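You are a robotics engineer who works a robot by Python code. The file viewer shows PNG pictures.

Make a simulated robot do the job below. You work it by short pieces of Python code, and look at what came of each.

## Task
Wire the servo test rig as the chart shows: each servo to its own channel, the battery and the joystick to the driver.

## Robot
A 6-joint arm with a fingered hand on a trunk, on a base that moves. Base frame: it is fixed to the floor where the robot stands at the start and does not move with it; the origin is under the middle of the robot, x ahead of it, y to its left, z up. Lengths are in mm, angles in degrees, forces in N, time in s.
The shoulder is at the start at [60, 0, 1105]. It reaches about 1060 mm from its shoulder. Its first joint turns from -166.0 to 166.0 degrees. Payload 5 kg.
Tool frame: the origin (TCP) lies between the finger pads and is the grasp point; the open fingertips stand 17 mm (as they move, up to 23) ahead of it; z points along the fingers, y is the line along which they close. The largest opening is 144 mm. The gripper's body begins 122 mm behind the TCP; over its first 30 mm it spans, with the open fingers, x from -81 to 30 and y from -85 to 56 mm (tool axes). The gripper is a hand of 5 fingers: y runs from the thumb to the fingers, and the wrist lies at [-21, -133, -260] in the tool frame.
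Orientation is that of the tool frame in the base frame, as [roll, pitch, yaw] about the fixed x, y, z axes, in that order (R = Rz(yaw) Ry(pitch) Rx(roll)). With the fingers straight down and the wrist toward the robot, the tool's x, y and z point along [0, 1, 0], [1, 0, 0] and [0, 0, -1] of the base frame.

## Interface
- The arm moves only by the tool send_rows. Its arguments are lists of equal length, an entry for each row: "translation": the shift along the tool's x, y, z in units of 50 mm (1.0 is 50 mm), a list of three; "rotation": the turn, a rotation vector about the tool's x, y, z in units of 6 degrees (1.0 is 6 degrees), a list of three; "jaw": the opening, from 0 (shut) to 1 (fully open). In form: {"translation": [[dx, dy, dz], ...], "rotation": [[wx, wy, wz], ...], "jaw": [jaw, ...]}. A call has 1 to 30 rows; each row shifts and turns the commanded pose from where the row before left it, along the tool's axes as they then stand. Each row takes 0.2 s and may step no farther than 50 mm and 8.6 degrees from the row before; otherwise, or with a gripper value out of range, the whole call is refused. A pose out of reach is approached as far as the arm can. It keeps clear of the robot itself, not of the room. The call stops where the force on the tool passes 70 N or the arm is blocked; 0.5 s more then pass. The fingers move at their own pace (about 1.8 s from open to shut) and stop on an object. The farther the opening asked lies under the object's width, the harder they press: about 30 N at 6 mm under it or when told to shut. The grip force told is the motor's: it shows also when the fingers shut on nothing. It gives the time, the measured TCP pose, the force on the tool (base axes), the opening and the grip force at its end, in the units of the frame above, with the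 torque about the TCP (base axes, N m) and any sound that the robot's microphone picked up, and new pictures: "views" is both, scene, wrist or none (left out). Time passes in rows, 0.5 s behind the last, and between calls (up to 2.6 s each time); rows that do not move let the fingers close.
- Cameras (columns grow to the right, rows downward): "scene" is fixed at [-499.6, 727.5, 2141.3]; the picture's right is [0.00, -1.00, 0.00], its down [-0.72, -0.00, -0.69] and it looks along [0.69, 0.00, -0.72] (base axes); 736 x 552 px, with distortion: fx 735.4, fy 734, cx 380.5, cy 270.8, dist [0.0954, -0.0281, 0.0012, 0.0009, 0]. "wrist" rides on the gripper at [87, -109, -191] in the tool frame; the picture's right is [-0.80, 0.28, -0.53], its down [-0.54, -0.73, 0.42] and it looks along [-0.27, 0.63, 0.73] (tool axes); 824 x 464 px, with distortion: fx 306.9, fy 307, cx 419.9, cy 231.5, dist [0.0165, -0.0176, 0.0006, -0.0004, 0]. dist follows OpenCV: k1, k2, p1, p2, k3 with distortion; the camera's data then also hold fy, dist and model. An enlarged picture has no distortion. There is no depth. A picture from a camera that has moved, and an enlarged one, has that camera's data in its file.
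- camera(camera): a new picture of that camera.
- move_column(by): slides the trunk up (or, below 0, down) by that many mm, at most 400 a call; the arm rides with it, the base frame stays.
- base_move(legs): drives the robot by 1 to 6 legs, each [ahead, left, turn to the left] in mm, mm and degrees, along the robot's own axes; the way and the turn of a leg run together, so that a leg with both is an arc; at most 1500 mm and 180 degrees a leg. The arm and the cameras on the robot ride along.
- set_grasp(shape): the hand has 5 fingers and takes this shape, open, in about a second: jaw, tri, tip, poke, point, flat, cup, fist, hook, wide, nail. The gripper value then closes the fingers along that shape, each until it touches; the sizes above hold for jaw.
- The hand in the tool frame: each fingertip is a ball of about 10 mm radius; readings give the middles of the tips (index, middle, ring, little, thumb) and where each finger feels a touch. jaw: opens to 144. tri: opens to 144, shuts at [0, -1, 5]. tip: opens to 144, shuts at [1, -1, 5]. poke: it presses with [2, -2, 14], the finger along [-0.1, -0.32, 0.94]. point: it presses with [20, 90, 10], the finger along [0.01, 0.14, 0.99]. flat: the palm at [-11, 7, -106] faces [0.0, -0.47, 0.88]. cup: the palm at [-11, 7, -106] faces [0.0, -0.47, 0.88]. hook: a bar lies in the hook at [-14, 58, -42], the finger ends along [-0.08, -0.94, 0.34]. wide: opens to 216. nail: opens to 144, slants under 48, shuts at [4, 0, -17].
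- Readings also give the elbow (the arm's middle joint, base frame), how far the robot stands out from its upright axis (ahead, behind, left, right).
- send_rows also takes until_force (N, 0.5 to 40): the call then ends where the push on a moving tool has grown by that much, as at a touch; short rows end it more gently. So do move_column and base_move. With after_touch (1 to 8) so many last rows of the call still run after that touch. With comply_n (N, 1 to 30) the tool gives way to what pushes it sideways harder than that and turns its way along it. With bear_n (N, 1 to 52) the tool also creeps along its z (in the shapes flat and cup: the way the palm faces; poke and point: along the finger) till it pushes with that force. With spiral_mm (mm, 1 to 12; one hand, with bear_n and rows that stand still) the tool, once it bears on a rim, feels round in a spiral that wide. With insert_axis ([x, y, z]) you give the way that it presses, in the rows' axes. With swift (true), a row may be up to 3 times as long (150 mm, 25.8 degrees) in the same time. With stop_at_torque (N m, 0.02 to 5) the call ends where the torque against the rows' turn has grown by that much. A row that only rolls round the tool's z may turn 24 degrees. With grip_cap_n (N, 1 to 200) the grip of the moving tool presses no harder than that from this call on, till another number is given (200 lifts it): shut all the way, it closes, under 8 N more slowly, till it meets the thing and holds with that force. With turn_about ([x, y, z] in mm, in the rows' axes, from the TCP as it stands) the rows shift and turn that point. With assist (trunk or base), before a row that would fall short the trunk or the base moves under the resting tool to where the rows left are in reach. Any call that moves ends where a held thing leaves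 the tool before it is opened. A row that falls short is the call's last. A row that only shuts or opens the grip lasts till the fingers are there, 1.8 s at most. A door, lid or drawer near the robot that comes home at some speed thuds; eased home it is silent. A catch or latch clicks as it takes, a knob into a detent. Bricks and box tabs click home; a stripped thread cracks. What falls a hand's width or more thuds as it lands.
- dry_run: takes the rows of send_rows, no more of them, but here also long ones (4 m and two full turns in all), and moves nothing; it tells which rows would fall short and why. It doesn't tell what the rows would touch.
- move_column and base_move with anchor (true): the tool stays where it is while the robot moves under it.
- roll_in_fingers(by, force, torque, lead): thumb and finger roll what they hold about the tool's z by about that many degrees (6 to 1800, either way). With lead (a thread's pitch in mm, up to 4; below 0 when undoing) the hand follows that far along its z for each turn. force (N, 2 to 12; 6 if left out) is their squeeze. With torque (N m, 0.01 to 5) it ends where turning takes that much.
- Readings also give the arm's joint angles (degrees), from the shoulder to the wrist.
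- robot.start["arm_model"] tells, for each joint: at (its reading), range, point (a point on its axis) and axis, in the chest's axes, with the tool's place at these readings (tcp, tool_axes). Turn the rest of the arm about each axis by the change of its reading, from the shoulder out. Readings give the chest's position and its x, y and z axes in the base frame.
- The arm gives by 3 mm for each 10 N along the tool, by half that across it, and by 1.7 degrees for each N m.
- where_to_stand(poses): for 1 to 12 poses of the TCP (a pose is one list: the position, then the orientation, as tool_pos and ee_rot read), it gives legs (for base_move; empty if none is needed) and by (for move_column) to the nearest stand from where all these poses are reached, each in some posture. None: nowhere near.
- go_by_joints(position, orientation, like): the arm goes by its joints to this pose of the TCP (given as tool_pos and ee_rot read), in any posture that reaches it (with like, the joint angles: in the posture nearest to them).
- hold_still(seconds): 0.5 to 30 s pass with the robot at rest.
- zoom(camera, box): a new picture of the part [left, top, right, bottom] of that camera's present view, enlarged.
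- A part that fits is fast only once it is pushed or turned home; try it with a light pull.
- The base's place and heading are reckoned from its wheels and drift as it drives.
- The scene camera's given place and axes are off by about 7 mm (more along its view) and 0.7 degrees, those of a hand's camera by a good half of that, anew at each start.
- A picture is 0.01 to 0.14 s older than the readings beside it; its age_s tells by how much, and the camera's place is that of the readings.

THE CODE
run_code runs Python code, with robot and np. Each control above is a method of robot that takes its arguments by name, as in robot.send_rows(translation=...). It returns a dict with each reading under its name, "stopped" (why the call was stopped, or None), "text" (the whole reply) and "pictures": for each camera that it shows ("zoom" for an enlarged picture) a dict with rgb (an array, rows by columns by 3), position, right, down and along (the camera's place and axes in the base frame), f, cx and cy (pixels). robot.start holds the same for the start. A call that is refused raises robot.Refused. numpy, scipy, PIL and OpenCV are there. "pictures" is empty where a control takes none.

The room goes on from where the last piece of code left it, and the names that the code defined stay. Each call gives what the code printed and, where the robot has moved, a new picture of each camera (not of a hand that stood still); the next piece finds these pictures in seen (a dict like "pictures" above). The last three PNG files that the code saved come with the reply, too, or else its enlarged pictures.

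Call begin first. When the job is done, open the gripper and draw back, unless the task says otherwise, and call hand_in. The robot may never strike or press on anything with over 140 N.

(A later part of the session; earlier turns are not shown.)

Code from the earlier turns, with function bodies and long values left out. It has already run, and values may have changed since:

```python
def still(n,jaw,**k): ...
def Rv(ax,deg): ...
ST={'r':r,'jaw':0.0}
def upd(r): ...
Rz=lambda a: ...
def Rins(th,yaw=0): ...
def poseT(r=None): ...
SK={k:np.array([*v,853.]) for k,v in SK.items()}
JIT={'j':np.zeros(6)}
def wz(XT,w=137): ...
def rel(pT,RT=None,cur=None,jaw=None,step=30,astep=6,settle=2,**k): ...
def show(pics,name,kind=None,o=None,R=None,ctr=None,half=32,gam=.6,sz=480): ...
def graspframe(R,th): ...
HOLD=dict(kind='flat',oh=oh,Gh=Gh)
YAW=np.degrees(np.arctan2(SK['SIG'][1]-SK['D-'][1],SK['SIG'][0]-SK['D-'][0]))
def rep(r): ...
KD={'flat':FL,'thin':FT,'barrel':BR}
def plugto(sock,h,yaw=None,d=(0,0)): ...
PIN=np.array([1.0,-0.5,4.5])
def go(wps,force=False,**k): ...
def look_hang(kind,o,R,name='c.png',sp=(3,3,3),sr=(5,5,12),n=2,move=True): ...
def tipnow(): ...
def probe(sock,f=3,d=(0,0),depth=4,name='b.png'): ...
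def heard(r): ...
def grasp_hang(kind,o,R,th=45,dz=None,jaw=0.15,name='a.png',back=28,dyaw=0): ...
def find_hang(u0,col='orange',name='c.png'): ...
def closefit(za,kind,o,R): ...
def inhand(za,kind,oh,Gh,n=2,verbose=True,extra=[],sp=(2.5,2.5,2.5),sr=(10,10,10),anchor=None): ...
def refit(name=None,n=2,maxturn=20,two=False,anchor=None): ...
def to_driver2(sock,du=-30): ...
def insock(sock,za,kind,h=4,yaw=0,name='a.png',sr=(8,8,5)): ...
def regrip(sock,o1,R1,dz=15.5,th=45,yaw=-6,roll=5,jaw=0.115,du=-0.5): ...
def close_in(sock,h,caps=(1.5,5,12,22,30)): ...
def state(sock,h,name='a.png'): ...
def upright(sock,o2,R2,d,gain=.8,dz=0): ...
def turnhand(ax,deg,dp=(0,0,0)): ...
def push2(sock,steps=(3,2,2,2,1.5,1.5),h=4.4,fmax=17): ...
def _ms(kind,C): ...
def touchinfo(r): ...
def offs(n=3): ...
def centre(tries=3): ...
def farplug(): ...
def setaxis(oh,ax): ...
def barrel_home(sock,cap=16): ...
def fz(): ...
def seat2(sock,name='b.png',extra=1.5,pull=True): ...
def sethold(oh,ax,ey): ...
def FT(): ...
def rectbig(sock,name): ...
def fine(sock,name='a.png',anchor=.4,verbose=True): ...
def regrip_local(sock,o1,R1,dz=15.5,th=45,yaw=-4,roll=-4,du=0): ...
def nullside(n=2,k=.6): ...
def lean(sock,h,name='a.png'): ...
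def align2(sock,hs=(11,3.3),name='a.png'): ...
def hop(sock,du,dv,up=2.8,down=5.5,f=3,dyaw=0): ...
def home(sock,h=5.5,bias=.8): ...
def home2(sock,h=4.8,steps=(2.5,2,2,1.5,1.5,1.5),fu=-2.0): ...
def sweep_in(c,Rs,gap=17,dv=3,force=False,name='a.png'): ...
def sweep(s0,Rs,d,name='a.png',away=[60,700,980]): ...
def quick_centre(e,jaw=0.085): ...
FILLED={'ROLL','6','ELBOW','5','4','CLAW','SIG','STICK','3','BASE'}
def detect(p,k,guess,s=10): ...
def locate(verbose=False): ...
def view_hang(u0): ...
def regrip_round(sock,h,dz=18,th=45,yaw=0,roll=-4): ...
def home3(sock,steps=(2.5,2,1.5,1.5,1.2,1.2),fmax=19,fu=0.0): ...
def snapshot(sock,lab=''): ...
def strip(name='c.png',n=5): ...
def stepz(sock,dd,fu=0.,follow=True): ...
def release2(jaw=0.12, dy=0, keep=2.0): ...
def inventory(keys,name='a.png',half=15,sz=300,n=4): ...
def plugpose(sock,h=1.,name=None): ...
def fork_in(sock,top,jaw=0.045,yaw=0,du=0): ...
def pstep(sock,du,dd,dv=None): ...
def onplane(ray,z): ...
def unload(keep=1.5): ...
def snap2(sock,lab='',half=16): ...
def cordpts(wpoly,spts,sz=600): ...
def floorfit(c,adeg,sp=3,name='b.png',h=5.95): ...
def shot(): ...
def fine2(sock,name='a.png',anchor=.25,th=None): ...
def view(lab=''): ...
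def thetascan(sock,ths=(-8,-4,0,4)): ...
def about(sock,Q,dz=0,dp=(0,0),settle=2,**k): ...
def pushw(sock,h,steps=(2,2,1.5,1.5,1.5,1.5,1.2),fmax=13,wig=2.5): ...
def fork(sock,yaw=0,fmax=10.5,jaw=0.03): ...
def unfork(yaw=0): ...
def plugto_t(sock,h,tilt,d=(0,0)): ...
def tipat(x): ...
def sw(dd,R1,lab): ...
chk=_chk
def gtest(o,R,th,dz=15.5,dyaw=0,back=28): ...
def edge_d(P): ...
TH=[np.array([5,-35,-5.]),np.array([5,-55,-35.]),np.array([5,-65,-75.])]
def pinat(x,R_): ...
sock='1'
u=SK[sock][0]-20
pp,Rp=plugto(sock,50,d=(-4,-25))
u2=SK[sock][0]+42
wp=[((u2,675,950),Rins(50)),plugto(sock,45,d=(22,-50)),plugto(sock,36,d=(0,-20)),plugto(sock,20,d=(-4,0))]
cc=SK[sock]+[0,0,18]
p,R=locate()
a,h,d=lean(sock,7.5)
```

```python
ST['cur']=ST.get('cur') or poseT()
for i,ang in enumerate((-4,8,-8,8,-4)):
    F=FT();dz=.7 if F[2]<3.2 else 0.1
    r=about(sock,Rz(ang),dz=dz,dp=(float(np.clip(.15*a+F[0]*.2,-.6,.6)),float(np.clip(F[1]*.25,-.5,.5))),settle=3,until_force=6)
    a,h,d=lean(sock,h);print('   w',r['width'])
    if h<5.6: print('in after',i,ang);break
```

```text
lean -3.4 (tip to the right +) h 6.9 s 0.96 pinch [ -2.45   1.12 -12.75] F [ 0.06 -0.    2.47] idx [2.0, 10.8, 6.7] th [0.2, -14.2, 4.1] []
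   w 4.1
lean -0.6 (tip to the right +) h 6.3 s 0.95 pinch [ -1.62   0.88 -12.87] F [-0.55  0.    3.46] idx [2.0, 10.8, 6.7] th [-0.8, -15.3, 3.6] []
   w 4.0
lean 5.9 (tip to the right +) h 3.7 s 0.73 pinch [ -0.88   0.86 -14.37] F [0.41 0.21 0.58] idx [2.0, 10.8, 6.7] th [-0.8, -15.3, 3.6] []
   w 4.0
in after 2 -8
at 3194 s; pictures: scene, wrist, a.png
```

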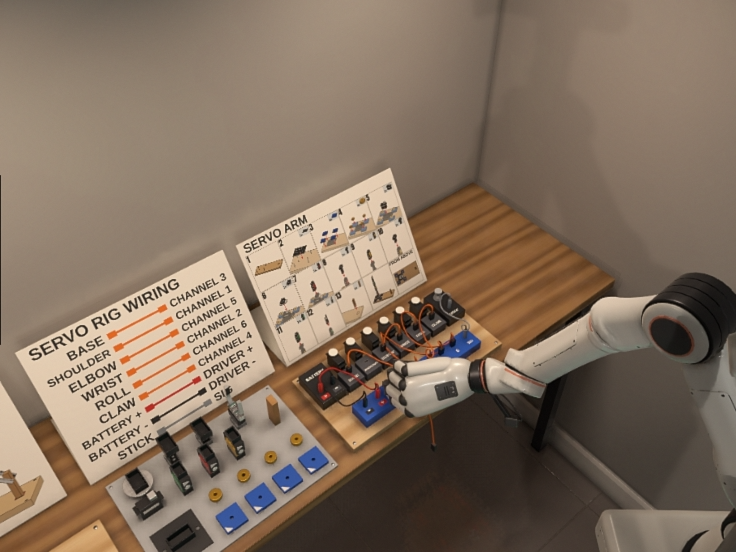

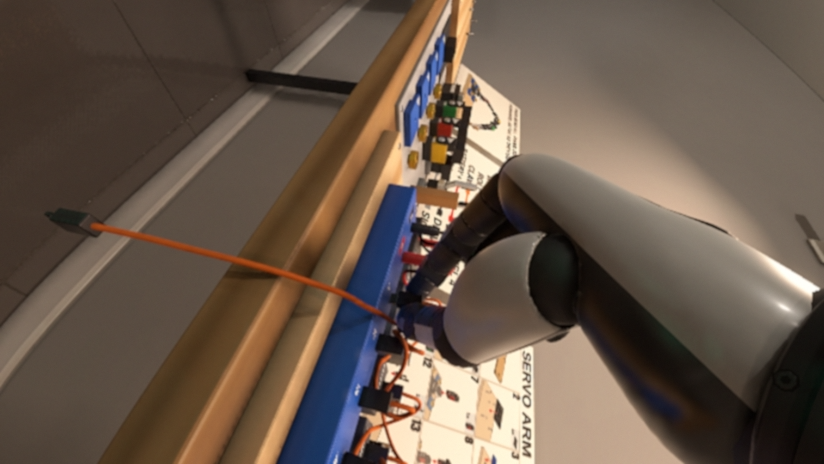

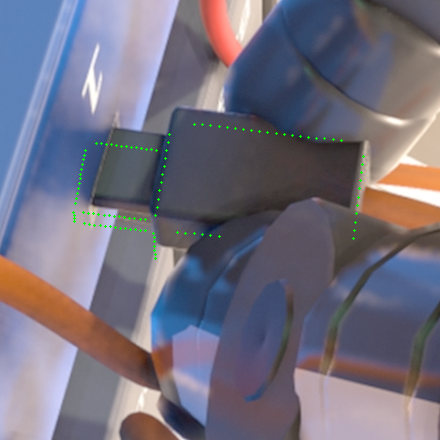

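```python
r=about(sock,Rz(3),dz=.6,settle=3,until_force=6)
a,h,d=lean(sock,5.4);print(JIT)
```

```text
lean -0.2 (tip to the right +) h 6.3 s 0.94 pinch [ -1.81   0.77 -12.32] F [-0.25 -0.29  3.62] idx [2.0, 10.8, 6.7] th [-0.8, -15.3, 3.6] []
{'j': array([ 0.8 ,  2.51, -0.84, -0.03,  0.01, -0.04]), 'n': 4}
at 3195 s; pictures: scene, wrist, a.png
```

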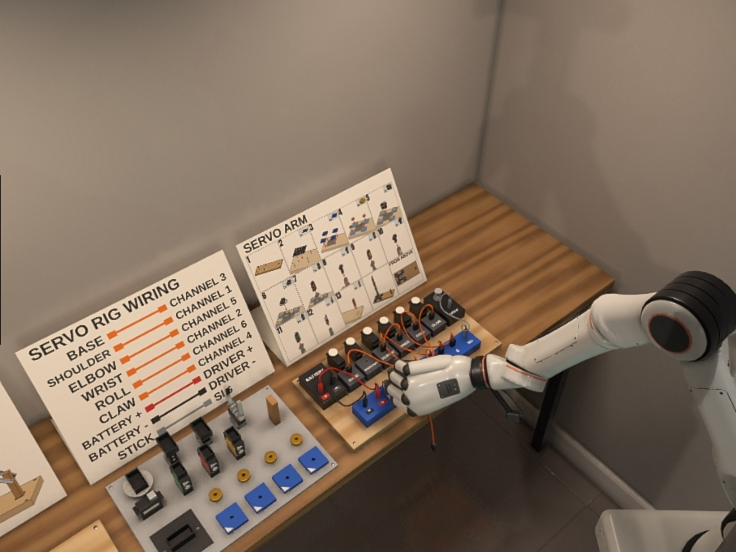

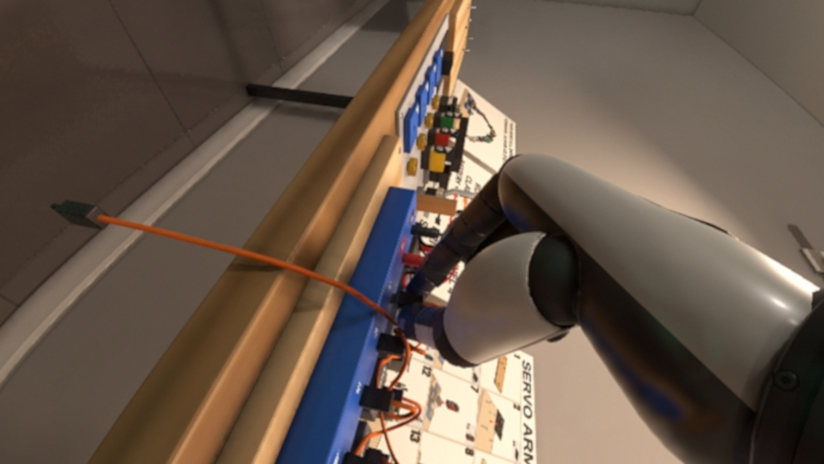

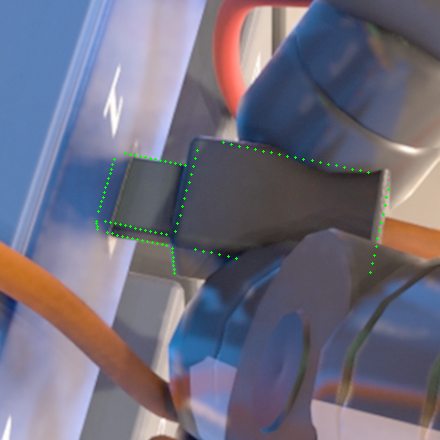

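```python
for cap in (18,26):
    r=upd(still(3,0,grip_cap_n=cap));print(cap,FT(),r['width'],r['fingertips'][0],r['fingertips'][4])
a,h,d=lean(sock,h)
ok,a,h=pushw(sock,h,steps=(1.6,1.5,1.5));print(ok,a,h,ST['r']['width'],ST['r'].get('touch'))
```

```text
18 [-0.39  0.01  3.4 ] 4.3 [2.0, 10.8, 6.7] [-0.7, -12.9, 2.9]
26 [-1.5  -0.03  3.13] 3.2 [2.0, 10.5, 5.0] [-0.7, -12.9, 2.9]
lean 0.9 (tip to the right +) h 6.4 s 0.91 pinch [ -1.85   1.22 -12.28] F [-1.5  -0.03  3.13] idx [2.0, 10.5, 5.0] th [-0.7, -12.9, 2.9] []
lean 2.3 (tip to the right +) h 6.0 s 0.93 pinch [ -1.43   0.95 -12.16] F [-2.41  0.44  5.05] idx [2.0, 10.5, 5.0] th [-1.8, -12.2, 3.2] []
lean 4.7 (tip to the right +) h 5.3 s 0.93 pinch [ -1.18   0.84 -11.62] F [-3.31  0.61  6.34] idx [2.0, 10.5, 5.0] th [-3.1, -12.7, 3.3] []
lean 6.0 (tip to the right +) h 5.3 s 0.90 pinch [ -2.07   1.24 -11.25] F [-3.14 -0.07  6.87] idx [2.0, 10.5, 5.0] th [-3.1, -12.7, 3.3] []
False 5.9783872593725285 5.266202693528612 3.2 [[1.4, 6.1, 5.1], None, None, None, [-1.1, -5.8, 3.7]]
at 3201 s; pictures: scene, wrist, a.png
```

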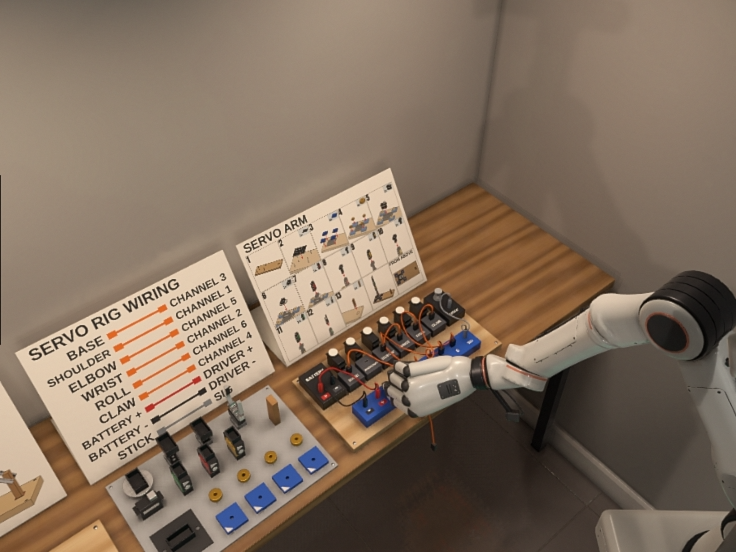

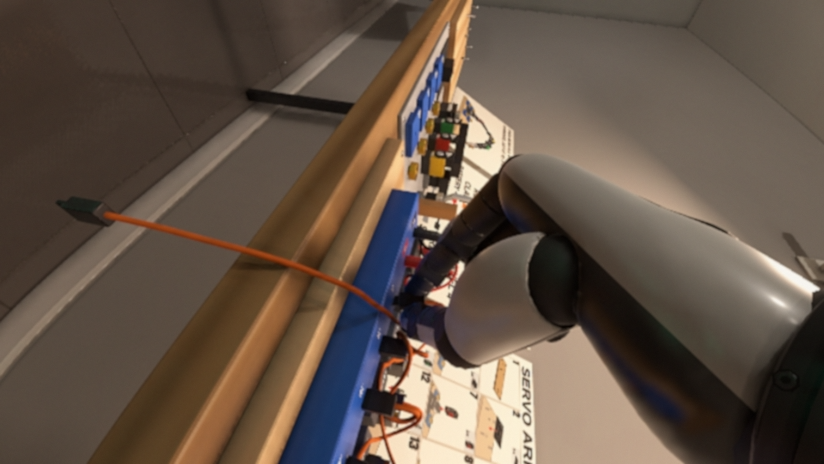

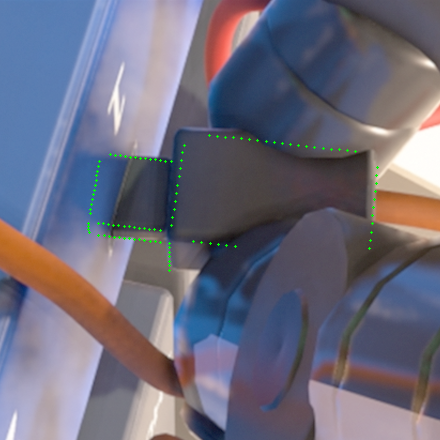

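```python
r=about(sock,Rv([0,1,0],6),dz=-0.5,settle=3,until_force=8);print(heard(r))
a,h,d=lean(sock,h);print(ST['r']['width'],ST['r'].get('touch'))
```

```text
[]
lean 0.7 (tip to the right +) h 4.1 s 0.78 pinch [ -1.86   2.98 -11.36] F [-2.36 -0.25  5.33] idx [2.9, 9.7, 5.3] th [-3.1, -12.7, 3.3] []
3.2 [[0.7, 5.8, 6.3], None, None, None, [-0.7, -5.9, 3.8]]
at 3203 s; pictures: scene, wrist, a.png
```

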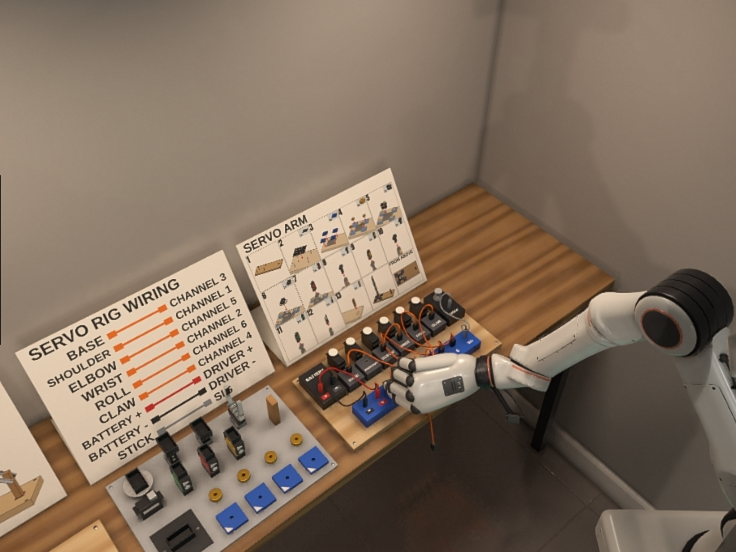

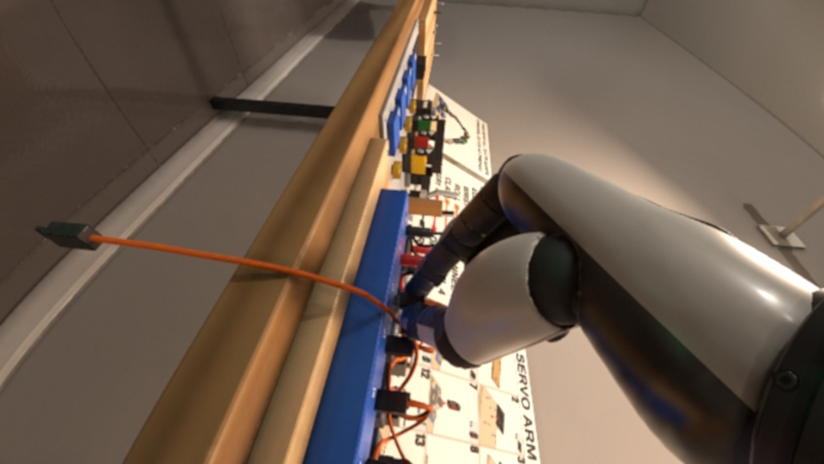

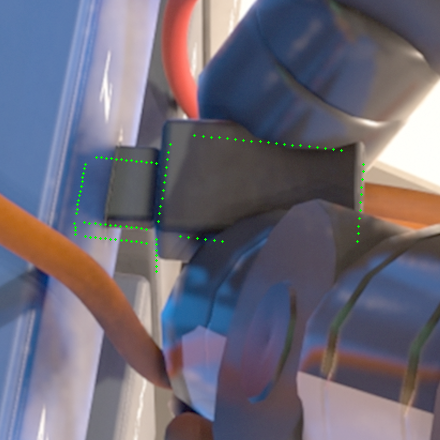

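```python
r=about(sock,Rv([0,1,0],-4),dz=-0.5,settle=3,until_force=8)
unload(keep=1.0)
p,R=ST['cur'];rel(p,R,jaw=0.085,settle=5);rep(ST['r'])
pin=p+R@PIN;print(pin-SK[sock])
R1=Rins(47,YAW)
rel(pin+[0,0,3]-R1@PIN,R1,step=1.5,astep=2,settle=3,until_force=2);rep(ST['r'])
a,h,d=lean(sock,5);print(JIT['n'])
```

```text
unloaded [-1.89  0.01  1.43]
{'contact_force': [-2.6, 2.1, 0.8], 'touch': [None, None, None, None, [-2.1, -31.5, -3.8]], 'width': 13.1, 'gripper_force': 0.0} [] None
[-2.34  1.66 17.09]
{'contact_force': [0.4, -0.1, 0.1], 'touch': None, 'width': 13.1, 'gripper_force': 0.0} [] None
lean 5.4 (tip to the right +) h 5.1 s 0.99 pinch [ -2.19   0.   -14.64] F [-0.02 -0.02 -0.39] idx [1.0, 16.1, 6.4] th [-0.2, -17.4, 5.0] []
6
at 3211 s; pictures: scene, wrist, a.png
```

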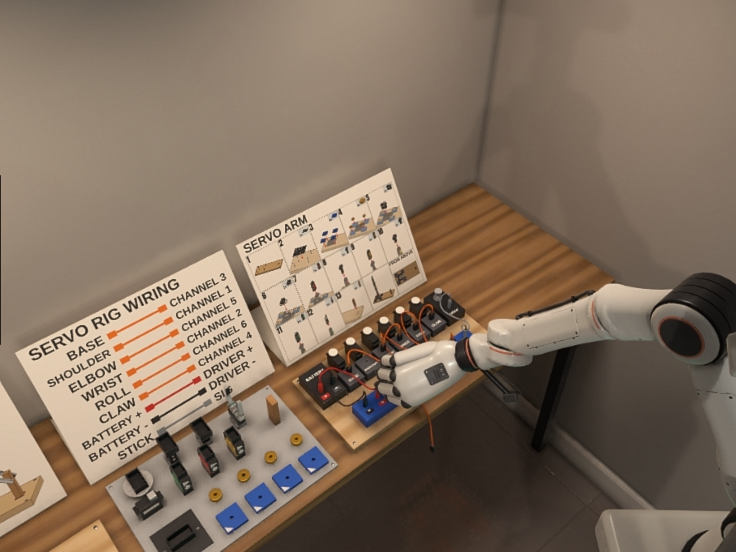

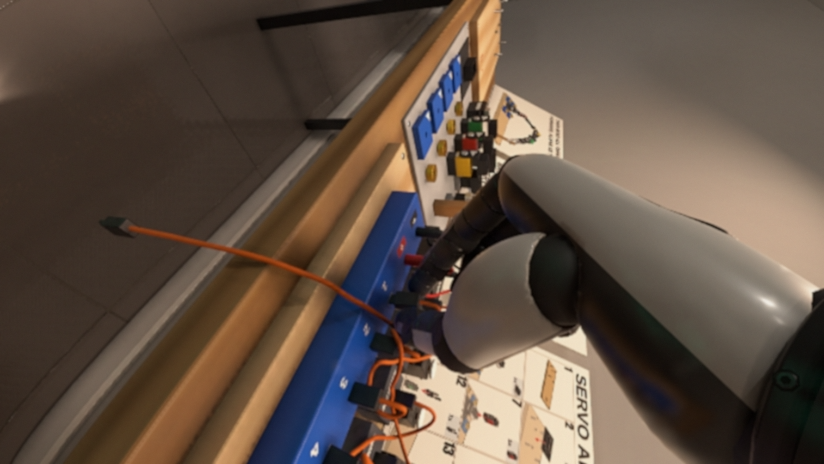

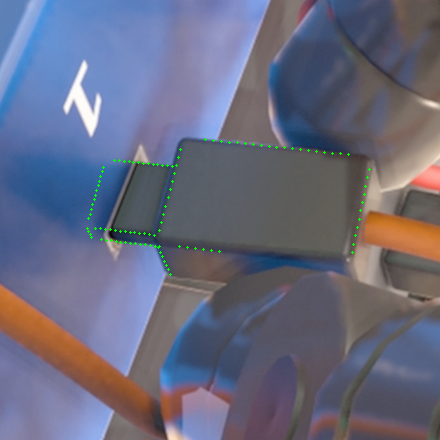

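```python
inventory(['1','2','D+'],'a.png',half=22,sz=400,n=3)
```

```text
at 3211 s; pictures: a.png
```

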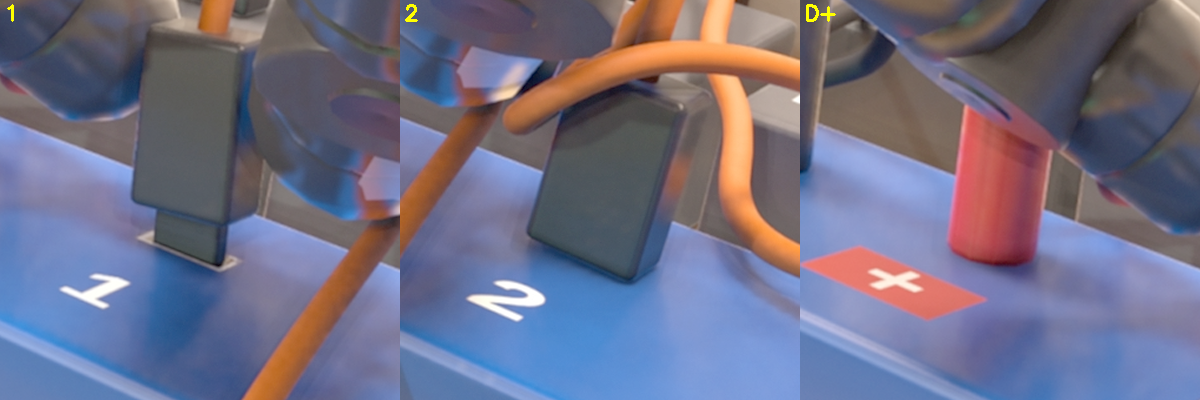

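```python
p,R=locate();o1,R1,top=plugpose(sock,h=5.1);print(R1[:,2],p+R@PIN-SK[sock])
Rg=Rins(46,YAW-4);tgt=SK[sock]+[-1.2,0.2,5.1+16.5]
rel(tgt-Rg@PIN,Rg,cur=(p,R),step=1,astep=2,settle=3,until_force=2)
p,R=locate();print(p+R@PIN-SK[sock]);rel(tgt-Rg@PIN,Rg,step=1,astep=2,settle=2,until_force=2)
ST['jaw']=0
for cap in (3,10,20):
    r=upd(still(3,0,grip_cap_n=cap));print(cap,FT(),r['width'],r.get('touch'))
a,h,d=lean(sock,5.1)
```

```text
1 score 0.87 shoulder [-0.99  0.82  4.08] top [-4.26  3.68 23.09] lean right -9.6
[ 0.17 -0.15 -0.97] [-2.    2.66 19.55]
[-1.99 -0.06 22.34]
3 [-0.11  0.05  0.63] 4.6 [[1.1, 5.2, 7.4], None, None, None, [1.2, -7.3, 5.4]]
10 [-0.6  -0.16  1.02] 3.6 [[1.2, 4.9, 5.5], None, None, None, [-0.6, -6.7, 4.1]]
20 [-1.53  0.27  0.95] 3.2 [[0.1, 5.8, 5.8], None, None, None, [0.0, -5.3, 3.4]]
lean 0.0 (tip to the right +) h 5.3 s 0.92 pinch [  0.35   0.76 -15.56] F [-1.53  0.27  0.95] idx [0.4, 12.7, 5.9] th [-1.1, -13.9, 3.6] []
at 3217 s; pictures: scene, wrist, a.png
```

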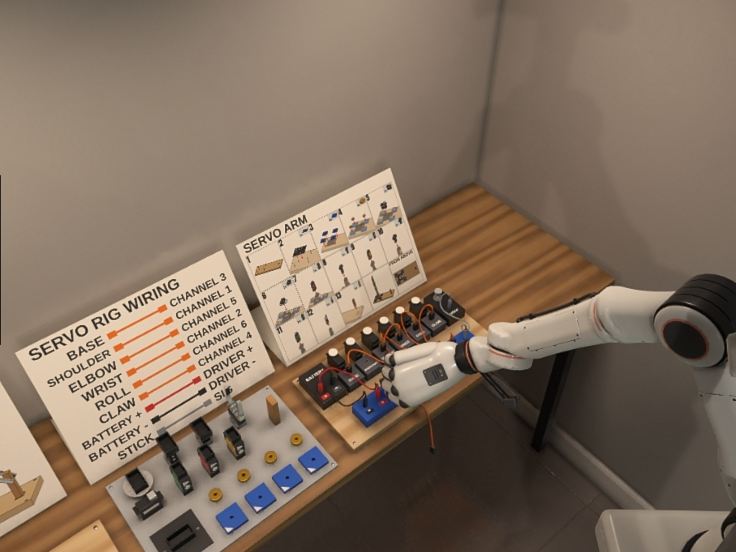

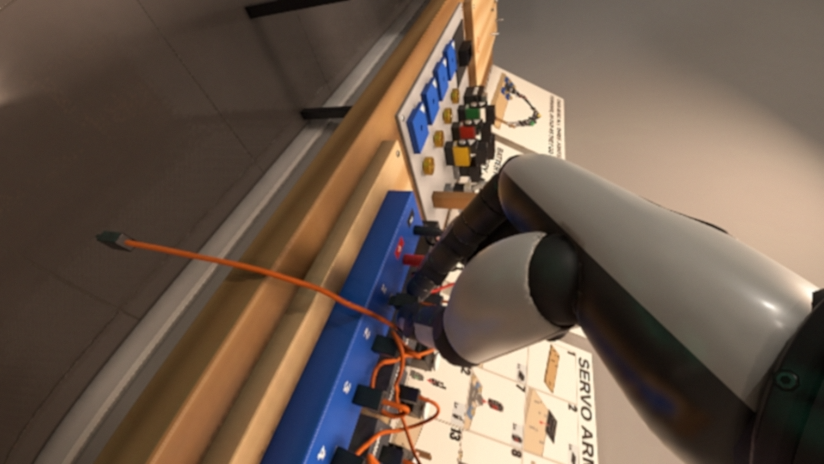

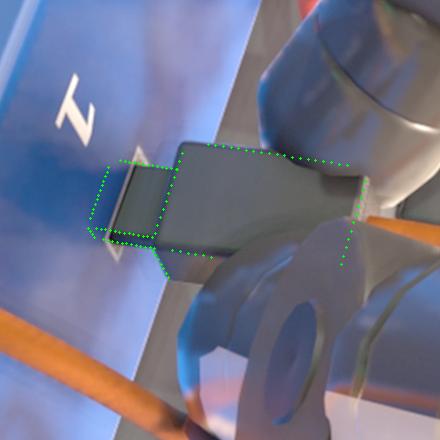

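```python
ok,a,h=pushw(sock,h,steps=(2,2,1.5,1.5),wig=2);print(ok,a,h,ST['r']['width'],ST['r'].get('touch'))
```

```text
lean 1.4 (tip to the right +) h 5.4 s 0.93 pinch [  0.55   0.55 -15.09] F [-1.23 -0.89  4.43] idx [0.4, 12.7, 5.9] th [-0.9, -13.5, 3.9] []
lean 3.4 (tip to the right +) h 5.1 s 0.94 pinch [  0.84   0.3  -14.85] F [-1.43 -0.37  6.01] idx [1.6, 13.3, 7.1] th [-0.9, -13.5, 3.9] []
lean 3.7 (tip to the right +) h 4.9 s 0.94 pinch [  0.49   0.54 -14.18] F [-1.84 -0.78  8.21] idx [1.6, 13.3, 7.1] th [-1.6, -13.5, 3.9] []
lean 4.9 (tip to the right +) h 4.5 s 0.94 pinch [  1.     0.06 -14.  ] F [-3.04 -0.55  9.88] idx [1.6, 13.3, 7.1] th [-1.6, -13.5, 3.9] []
False 4.9470094923883865 4.472065189495879 3.2 [[-0.2, 7.9, 6.0], None, None, None, [-0.5, -5.1, 4.2]]
at 3223 s; pictures: scene, wrist, a.png
```

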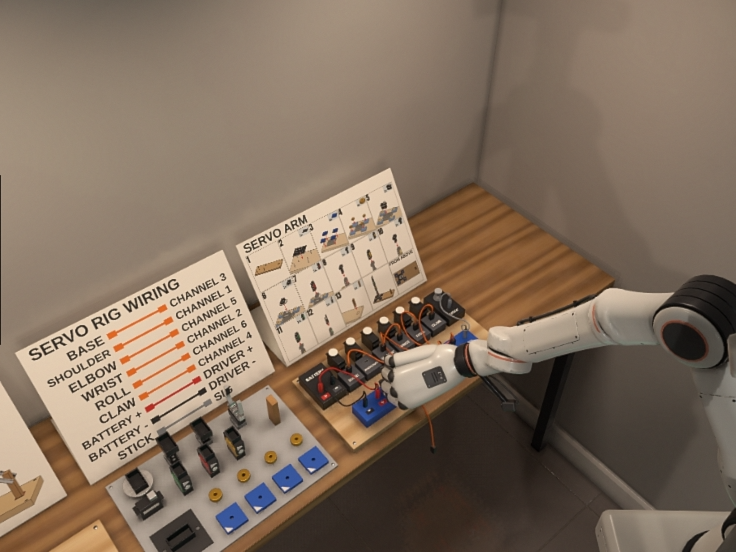

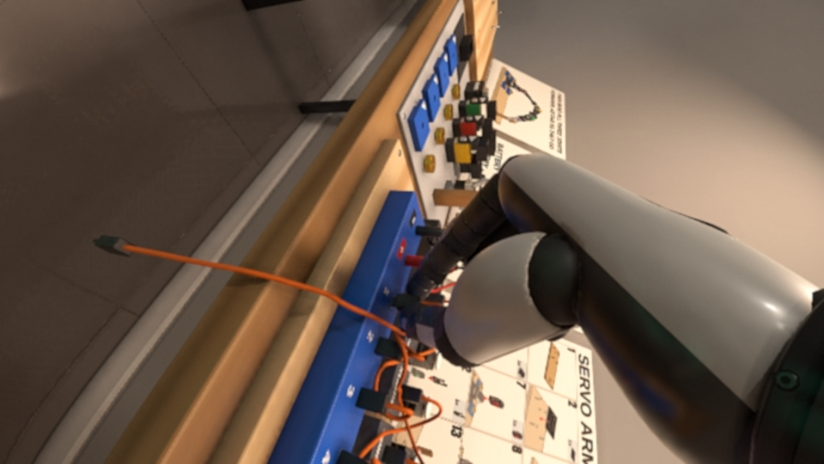

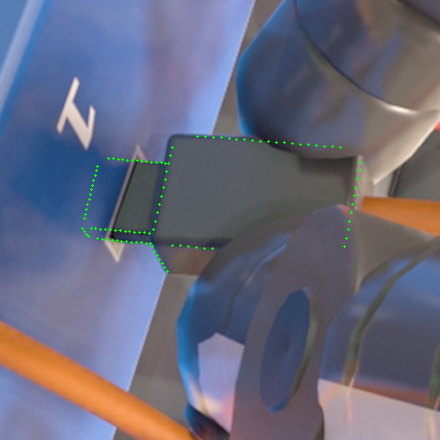

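```python
r=about(sock,Rv([0,1,0],4)@Rz(-2),dz=0.3,settle=3,until_force=8);print(heard(r))
a,h,d=lean(sock,h);print(ST['r']['width'],ST['r'].get('touch'))
```

```text
[]
lean 1.2 (tip to the right +) h 4.0 s 0.95 pinch [  1.02  -0.   -13.99] F [-3.2  -1.46  8.69] idx [1.6, 13.3, 7.1] th [-1.6, -13.5, 3.9] []
3.2 [[0.9, 7.3, 5.8], None, None, None, [-0.6, -5.0, 4.4]]
at 3224 s; pictures: scene, wrist, a.png
```

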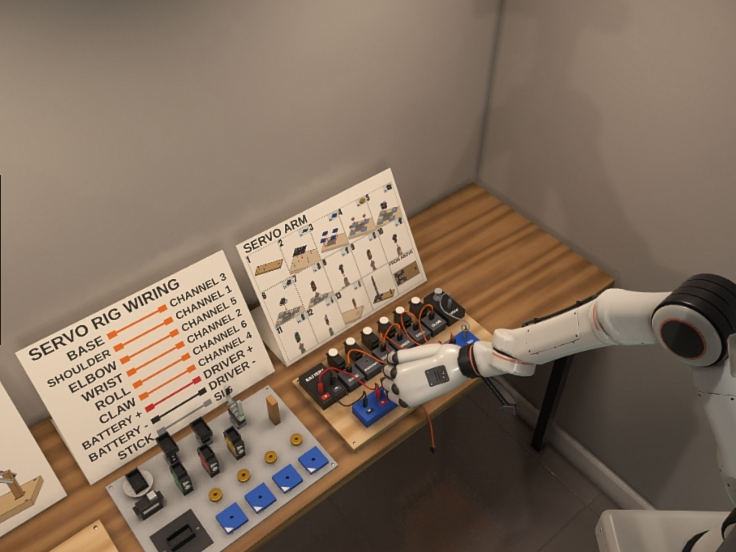

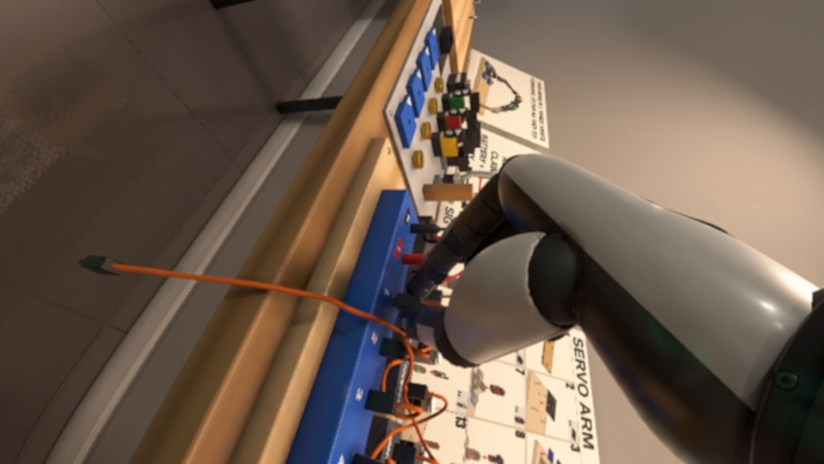

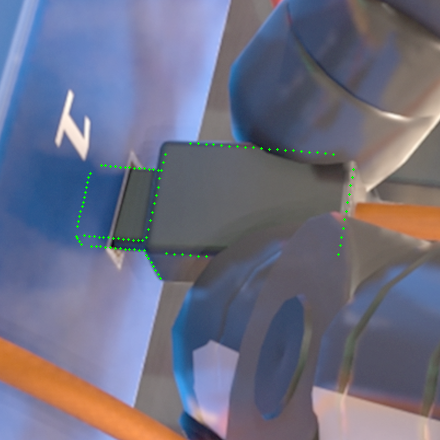

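```python
for ang,dz in ((3,1.0),(-4,1.0),(4,0.8)):
    F=FT();r=about(sock,Rz(ang),dz=dz if F[2]<11 else .2,dp=(float(np.clip(.12*a+.12*F[0],-.5,.5)),float(np.clip(F[1]*.4,-.7,.7))),settle=3,until_force=8);hd=heard(r)
    a,h,d=lean(sock,h);print(ST['r']['width'],ST['r'].get('touch'))
    if hd or FT()[2]>13: break
```

```text
lean 2.6 (tip to the right +) h 2.3 s 0.94 pinch [  1.56  -0.12 -14.14] F [-2.13 -0.12  7.91] idx [1.6, 13.3, 7.1] th [-1.6, -13.5, 3.9] []
3.2 [[0.4, 7.1, 5.7], None, None, None, [-1.1, -4.4, 4.1]]
lean 2.7 (tip to the right +) h 1.4 s 0.95 pinch [  1.05   0.12 -13.93] F [-1.63 -0.88  7.82] idx [1.6, 13.3, 7.1] th [-3.0, -13.1, 4.0] ['heard: snap']
3.2 [[-0.2, 7.5, 6.2], None, None, None, [-0.7, -5.1, 3.9]]
at 3227 s; pictures: scene, wrist, a.png
```

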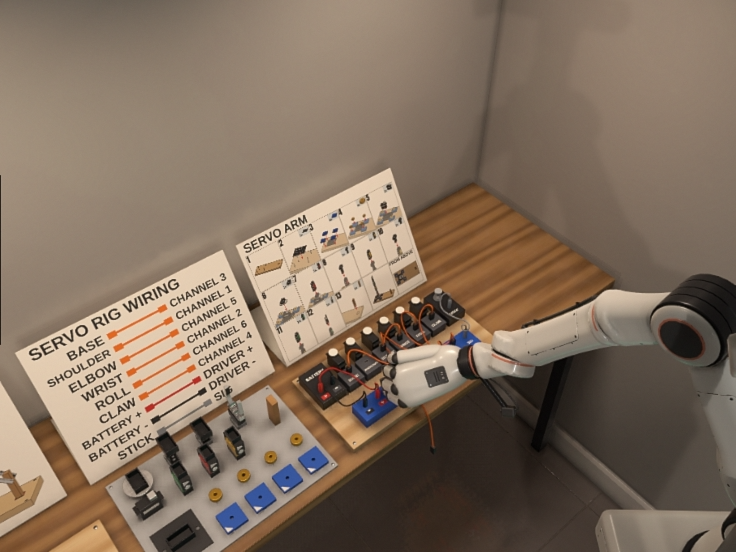

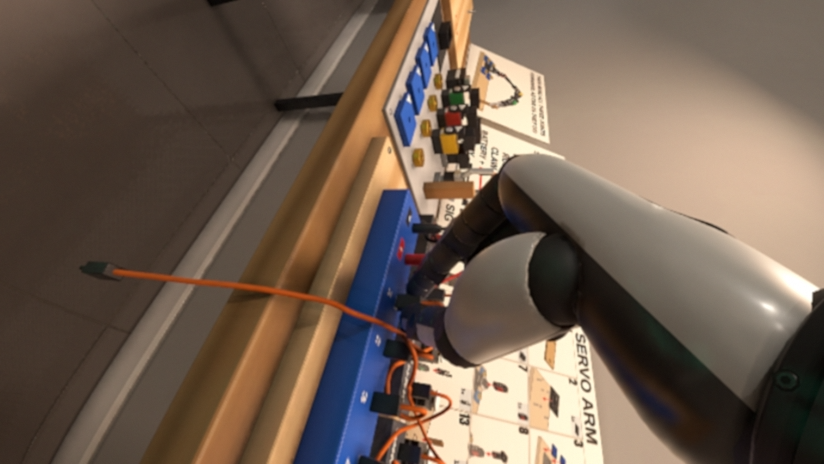

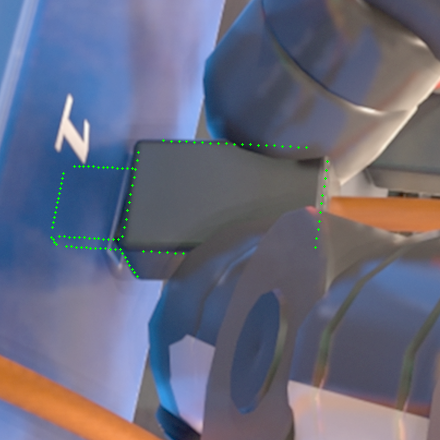

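```python
for ang,dz in ((2.5,1.3),(-2.5,1.0),(2,0.8)):
    F=FT();r=about(sock,Rz(ang),dz=dz,dp=(float(np.clip(.15*a,-.5,.5)),float(np.clip(F[1]*.4,-.7,.7))),settle=3,until_force=8)
    a,h,d=lean(sock,max(h-.7,.3));print(ST['r']['width'],ST['r'].get('touch'))
    if FT()[2]>10 or h<.3: break
```

```text
lean 0.7 (tip to the right +) h 0.7 s 0.93 pinch [  1.14   0.3  -13.98] F [-1.88 -0.65  9.23] idx [1.6, 13.3, 7.1] th [-0.9, -13.1, 4.0] []
3.7 [[-0.3, 6.9, 6.3], None, None, None, [-1.2, -4.5, 3.5]]
lean -1.8 (tip to the right +) h 0.5 s 0.93 pinch [  1.25   0.26 -14.06] F [-1.69 -0.41 10.41] idx [1.6, 13.3, 7.1] th [-0.9, -13.1, 4.0] []
3.7 [[0.1, 8.3, 5.5], None, None, None, [-0.8, -4.9, 3.4]]
at 3230 s; pictures: scene, wrist, a.png
```

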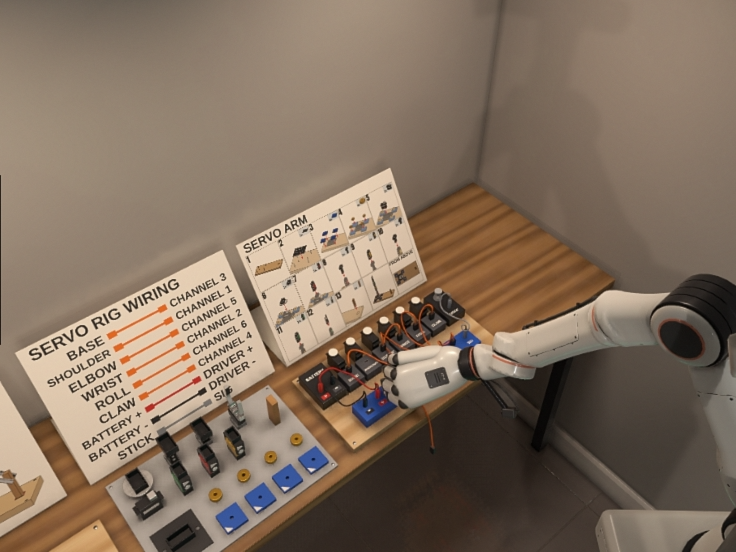

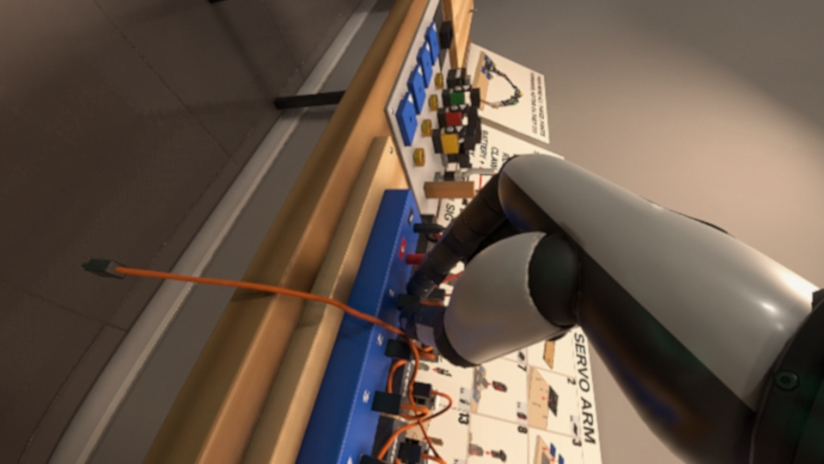

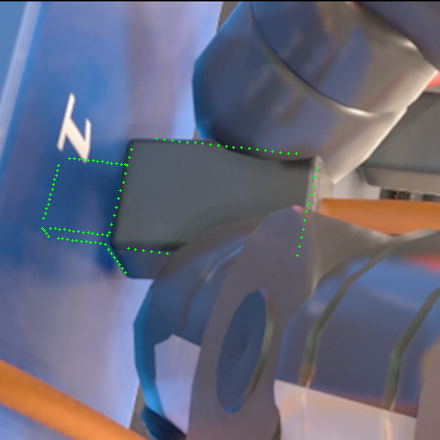

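```python
release2(jaw=0.075,dy=0.8);FILLED.add('1')
go([((-262,690,975),Rins(48))],step=10,until_force=3)
inventory(['D-','D+','1','2','3','4','SHOULDER','BASE'],'a.png')
```

```text
before opening [0.03 0.78 1.57]
{'contact_force': [1.3, -0.3, 0.0], 'touch': [None, None, None, None, [1.7, -7.8, 4.0]], 'width': 14.1, 'gripper_force': 0.1} [] None
at 3244 s; pictures: scene, wrist, a.png
```

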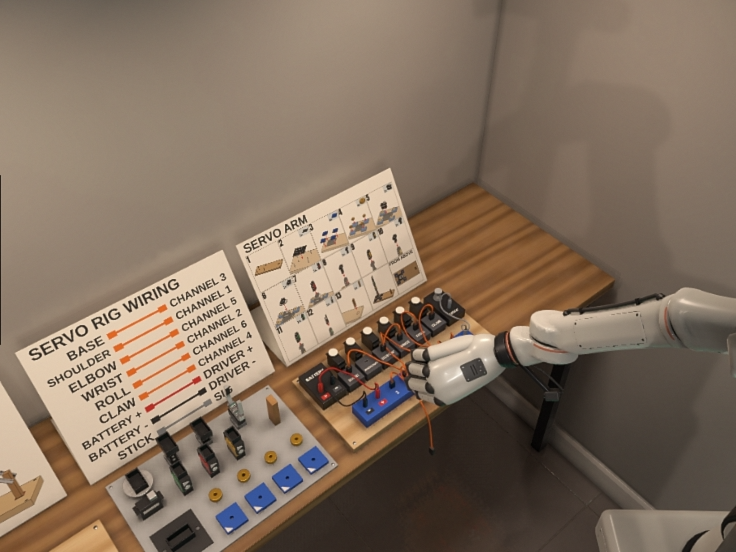

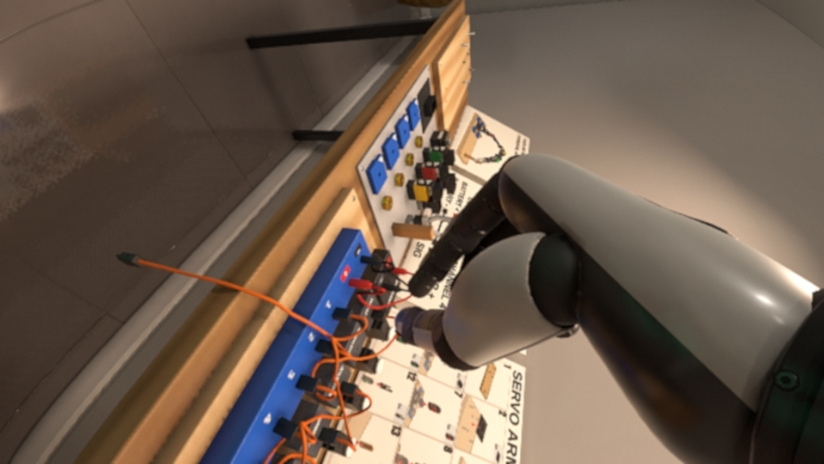

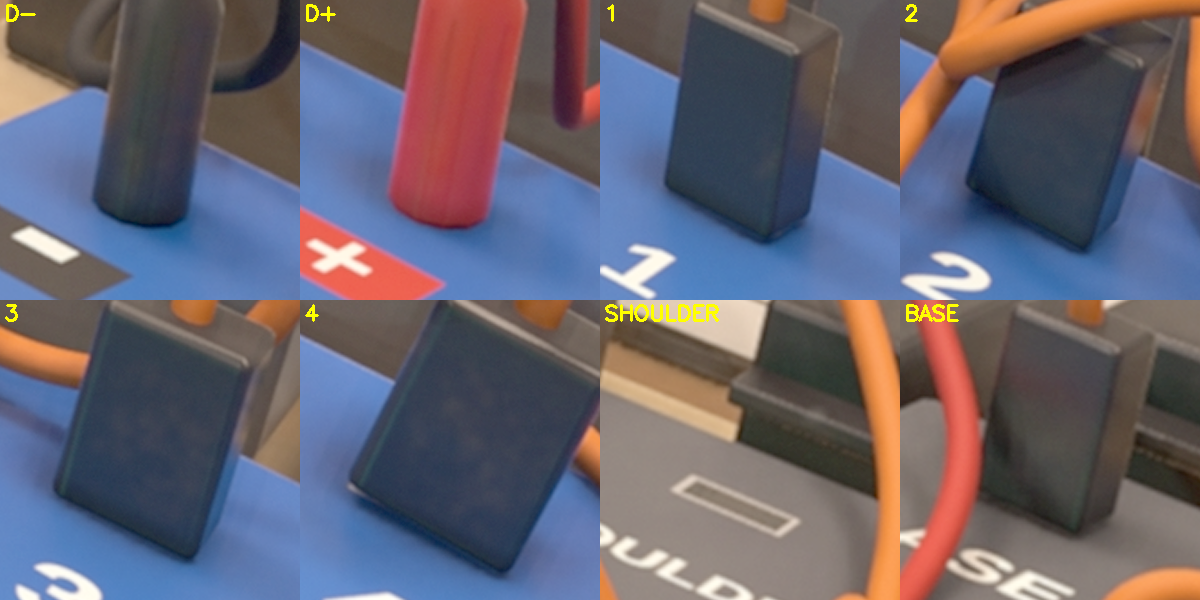

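```python
kind,o,R,s=find_hang(-238)
```

```text
cord end [-235.92  663.45  718.92] [1.48, 1.48]
hang thin [-235.68  662.79  699.93] score 0.82 axis [-0.03 -0.04 -1.  ] yaw 4.1
at 3250 s; pictures: scene, wrist, c.png
```

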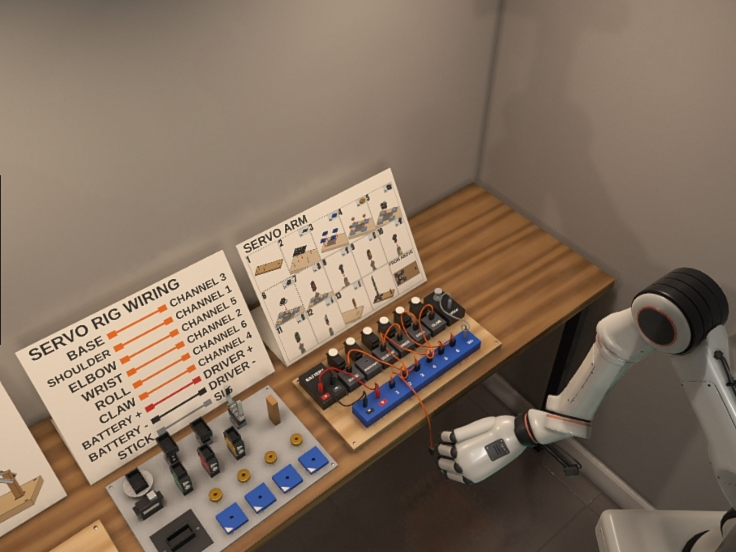

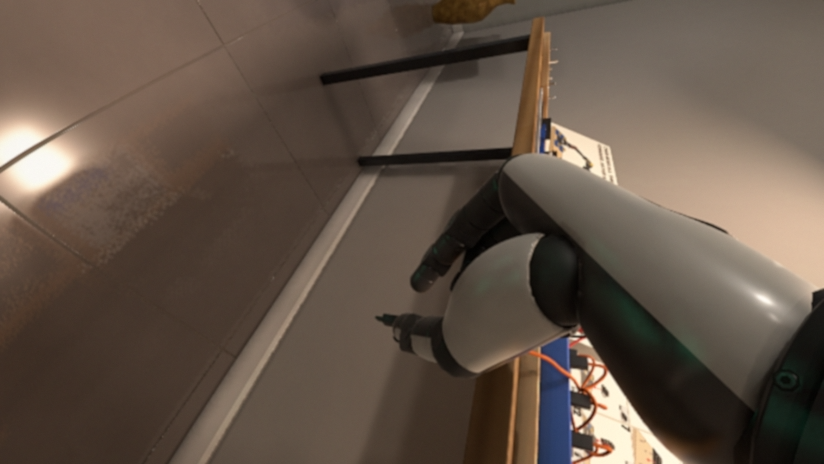

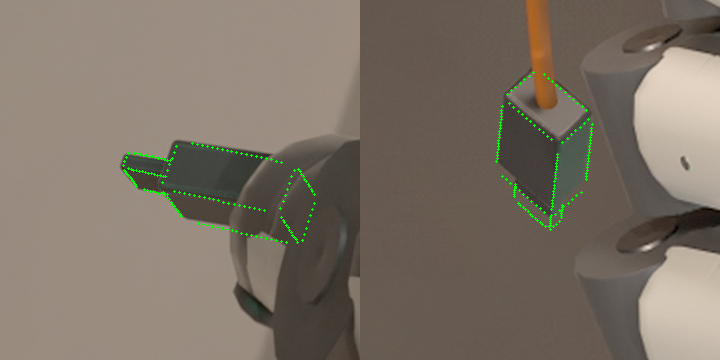

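```python
print(KD['thin'],o,R.round(2))
oH,RH=o.copy(),R.copy()
Rg,G=graspframe(RH,47);pg=oH-12*RH[:,2]-Rg@PIN
print(chk([(pg+28*RH[:,0],Rg),(pg,Rg)]))
for uu,yw in ((-300,-10),(-300,-20),(-300,-30),(-300,-40),(-280,-40)):
    print(uu,yw,chk([(pg,Rg),pinat((uu,652,722),Rins(47,yw))]))
for yw in (45,55,60):
    R1=Rins(47,yw);p1=pinat((-285,663,720),R1)[0]
    print(yw,chk([(p1,R1)]),'wrist',(p1+R1@[-21,-133,-260]).round(),'thumb',[(p1+R1@k).round() for k in TH+[np.array([0,-85,-122.]),np.array([0,-94,-184.])]])
```

```text
{'L': 19.5, 'W': 8.0, 'T': 11.9, 'l': 8.1, 'w': 2.9, 't': 7.8} [-235.68  662.79  699.93] [[ 0.07 -1.   -0.03]
 [-1.   -0.07 -0.04]
 [ 0.04  0.04 -1.  ]]
{'ok': True, 'margin': 19, 'jump': 4, 'err': np.float64(0.0), 'umax': -82, 'q6min': 59, 'q': array([-35.,  49.,   0., 120., -46., -60., -30.])}
-300 -10 {'ok': True, 'margin': 20, 'jump': 13, 'err': np.float64(0.0001), 'umax': -84, 'q6min': 58, 'q': array([-53.,  46.,   0., 127.,  -8., -60., -42.])}
-300 -20 {'ok': True, 'margin': 19, 'jump': 9, 'err': np.float64(0.0), 'umax': -84, 'q6min': 58, 'q': array([-59.,  46.,   0., 128.,  10., -59., -44.])}
-300 -30 {'ok': True, 'margin': 19, 'jump': 9, 'err': np.float64(0.0), 'umax': -84, 'q6min': 58, 'q': array([-65.,  46.,   0., 127.,  27., -58., -47.])}
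-300 -40 {'ok': True, 'margin': 19, 'jump': 8, 'err': np.float64(0.0), 'umax': -84, 'q6min': 57, 'q': array([-70.,  47.,   0., 124.,  44., -57., -51.])}
-280 -40 {'ok': True, 'margin': 19, 'jump': 8, 'err': np.float64(0.0), 'umax': -84, 'q6min': 58, 'q': array([-68.,  47.,   0., 125.,  41., -58., -49.])}
45 {'ok': True, 'margin': 18, 'jump': 6, 'err': np.float64(0.0), 'umax': -63, 'q6min': 57, 'q': array([-34.,  57.,   0.,  96., -90., -75., -10.])} wrist [-65. 631. 916.] thumb [array([-254.,  681.,  724.]), array([-224.,  679.,  744.]), array([-196.,  666.,  771.]), array([-160.,  658.,  807.]), array([-122.,  632.,  849.])]
55 {'ok': True, 'margin': 18, 'jump': 6, 'err': np.float64(0.0), 'umax': -56, 'q6min': 57, 'q': array([-34.,  60.,   0.,  88., -97., -83.,  -4.])} wrist [-63. 669. 916.] thumb [array([-257.,  686.,  724.]), array([-228.,  690.,  744.]), array([-198.,  681.,  771.]), array([-161.,  680.,  807.]), array([-119.,  661.,  849.])]
60 {'ok': True, 'margin': 18, 'jump': 6, 'err': np.float64(0.0), 'umax': -53, 'q6min': 57, 'q': array([-35.,  62.,   0.,  83., -99., -87.,  -2.])} wrist [-64. 689. 916.] thumb [array([-259.,  688.,  724.]), array([-230.,  694.,  744.]), array([-200.,  688.,  771.]), array([-163.,  690.,  807.]), array([-119.,  675.,  849.])]
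at 3250 s; pictures: none, as the robot has not moved
```

```python
go([((oH[0]+20,612,755),Rins(42))],step=12,astep=4,jaw=0.15)
o,R,s=look_hang('thin',oH,RH,sp=(2,2,2),sr=(3,3,6),n=2,move=False)
grasp_hang('thin',o,R,th=50,dz=11,jaw=0.15)
ST['jaw']=0
for cap in (1.5,4): r=upd(still(3,0,grip_cap_n=cap));print(cap,r['width'],r['gripper_force'],r.get('touch'))
p,Rr=poseT();JIT['j']=np.zeros(6);show([wz(p+Rr@PIN,137)],'b.png',ctr=p+Rr@PIN,half=25,sz=400)
```

```text
hang [-237.15  661.49  699.48] score 0.75 each [0.98, 0.52] axis [ 0. -0. -1.] yaw 4.7
pinch point in plug frame [  0.67  -0.05 -11.6 ] score 0.95 scale 0.998
1.5 6.8 1.5 [[1.2, 3.6, 5.9], None, None, None, [-0.5, -4.5, 4.6]]
4 5.8 4.3 [[1.8, 4.8, 5.3], None, None, None, [1.3, -3.6, 3.4]]
at 3258 s; pictures: scene, wrist, c.png, a.png, b.png
```

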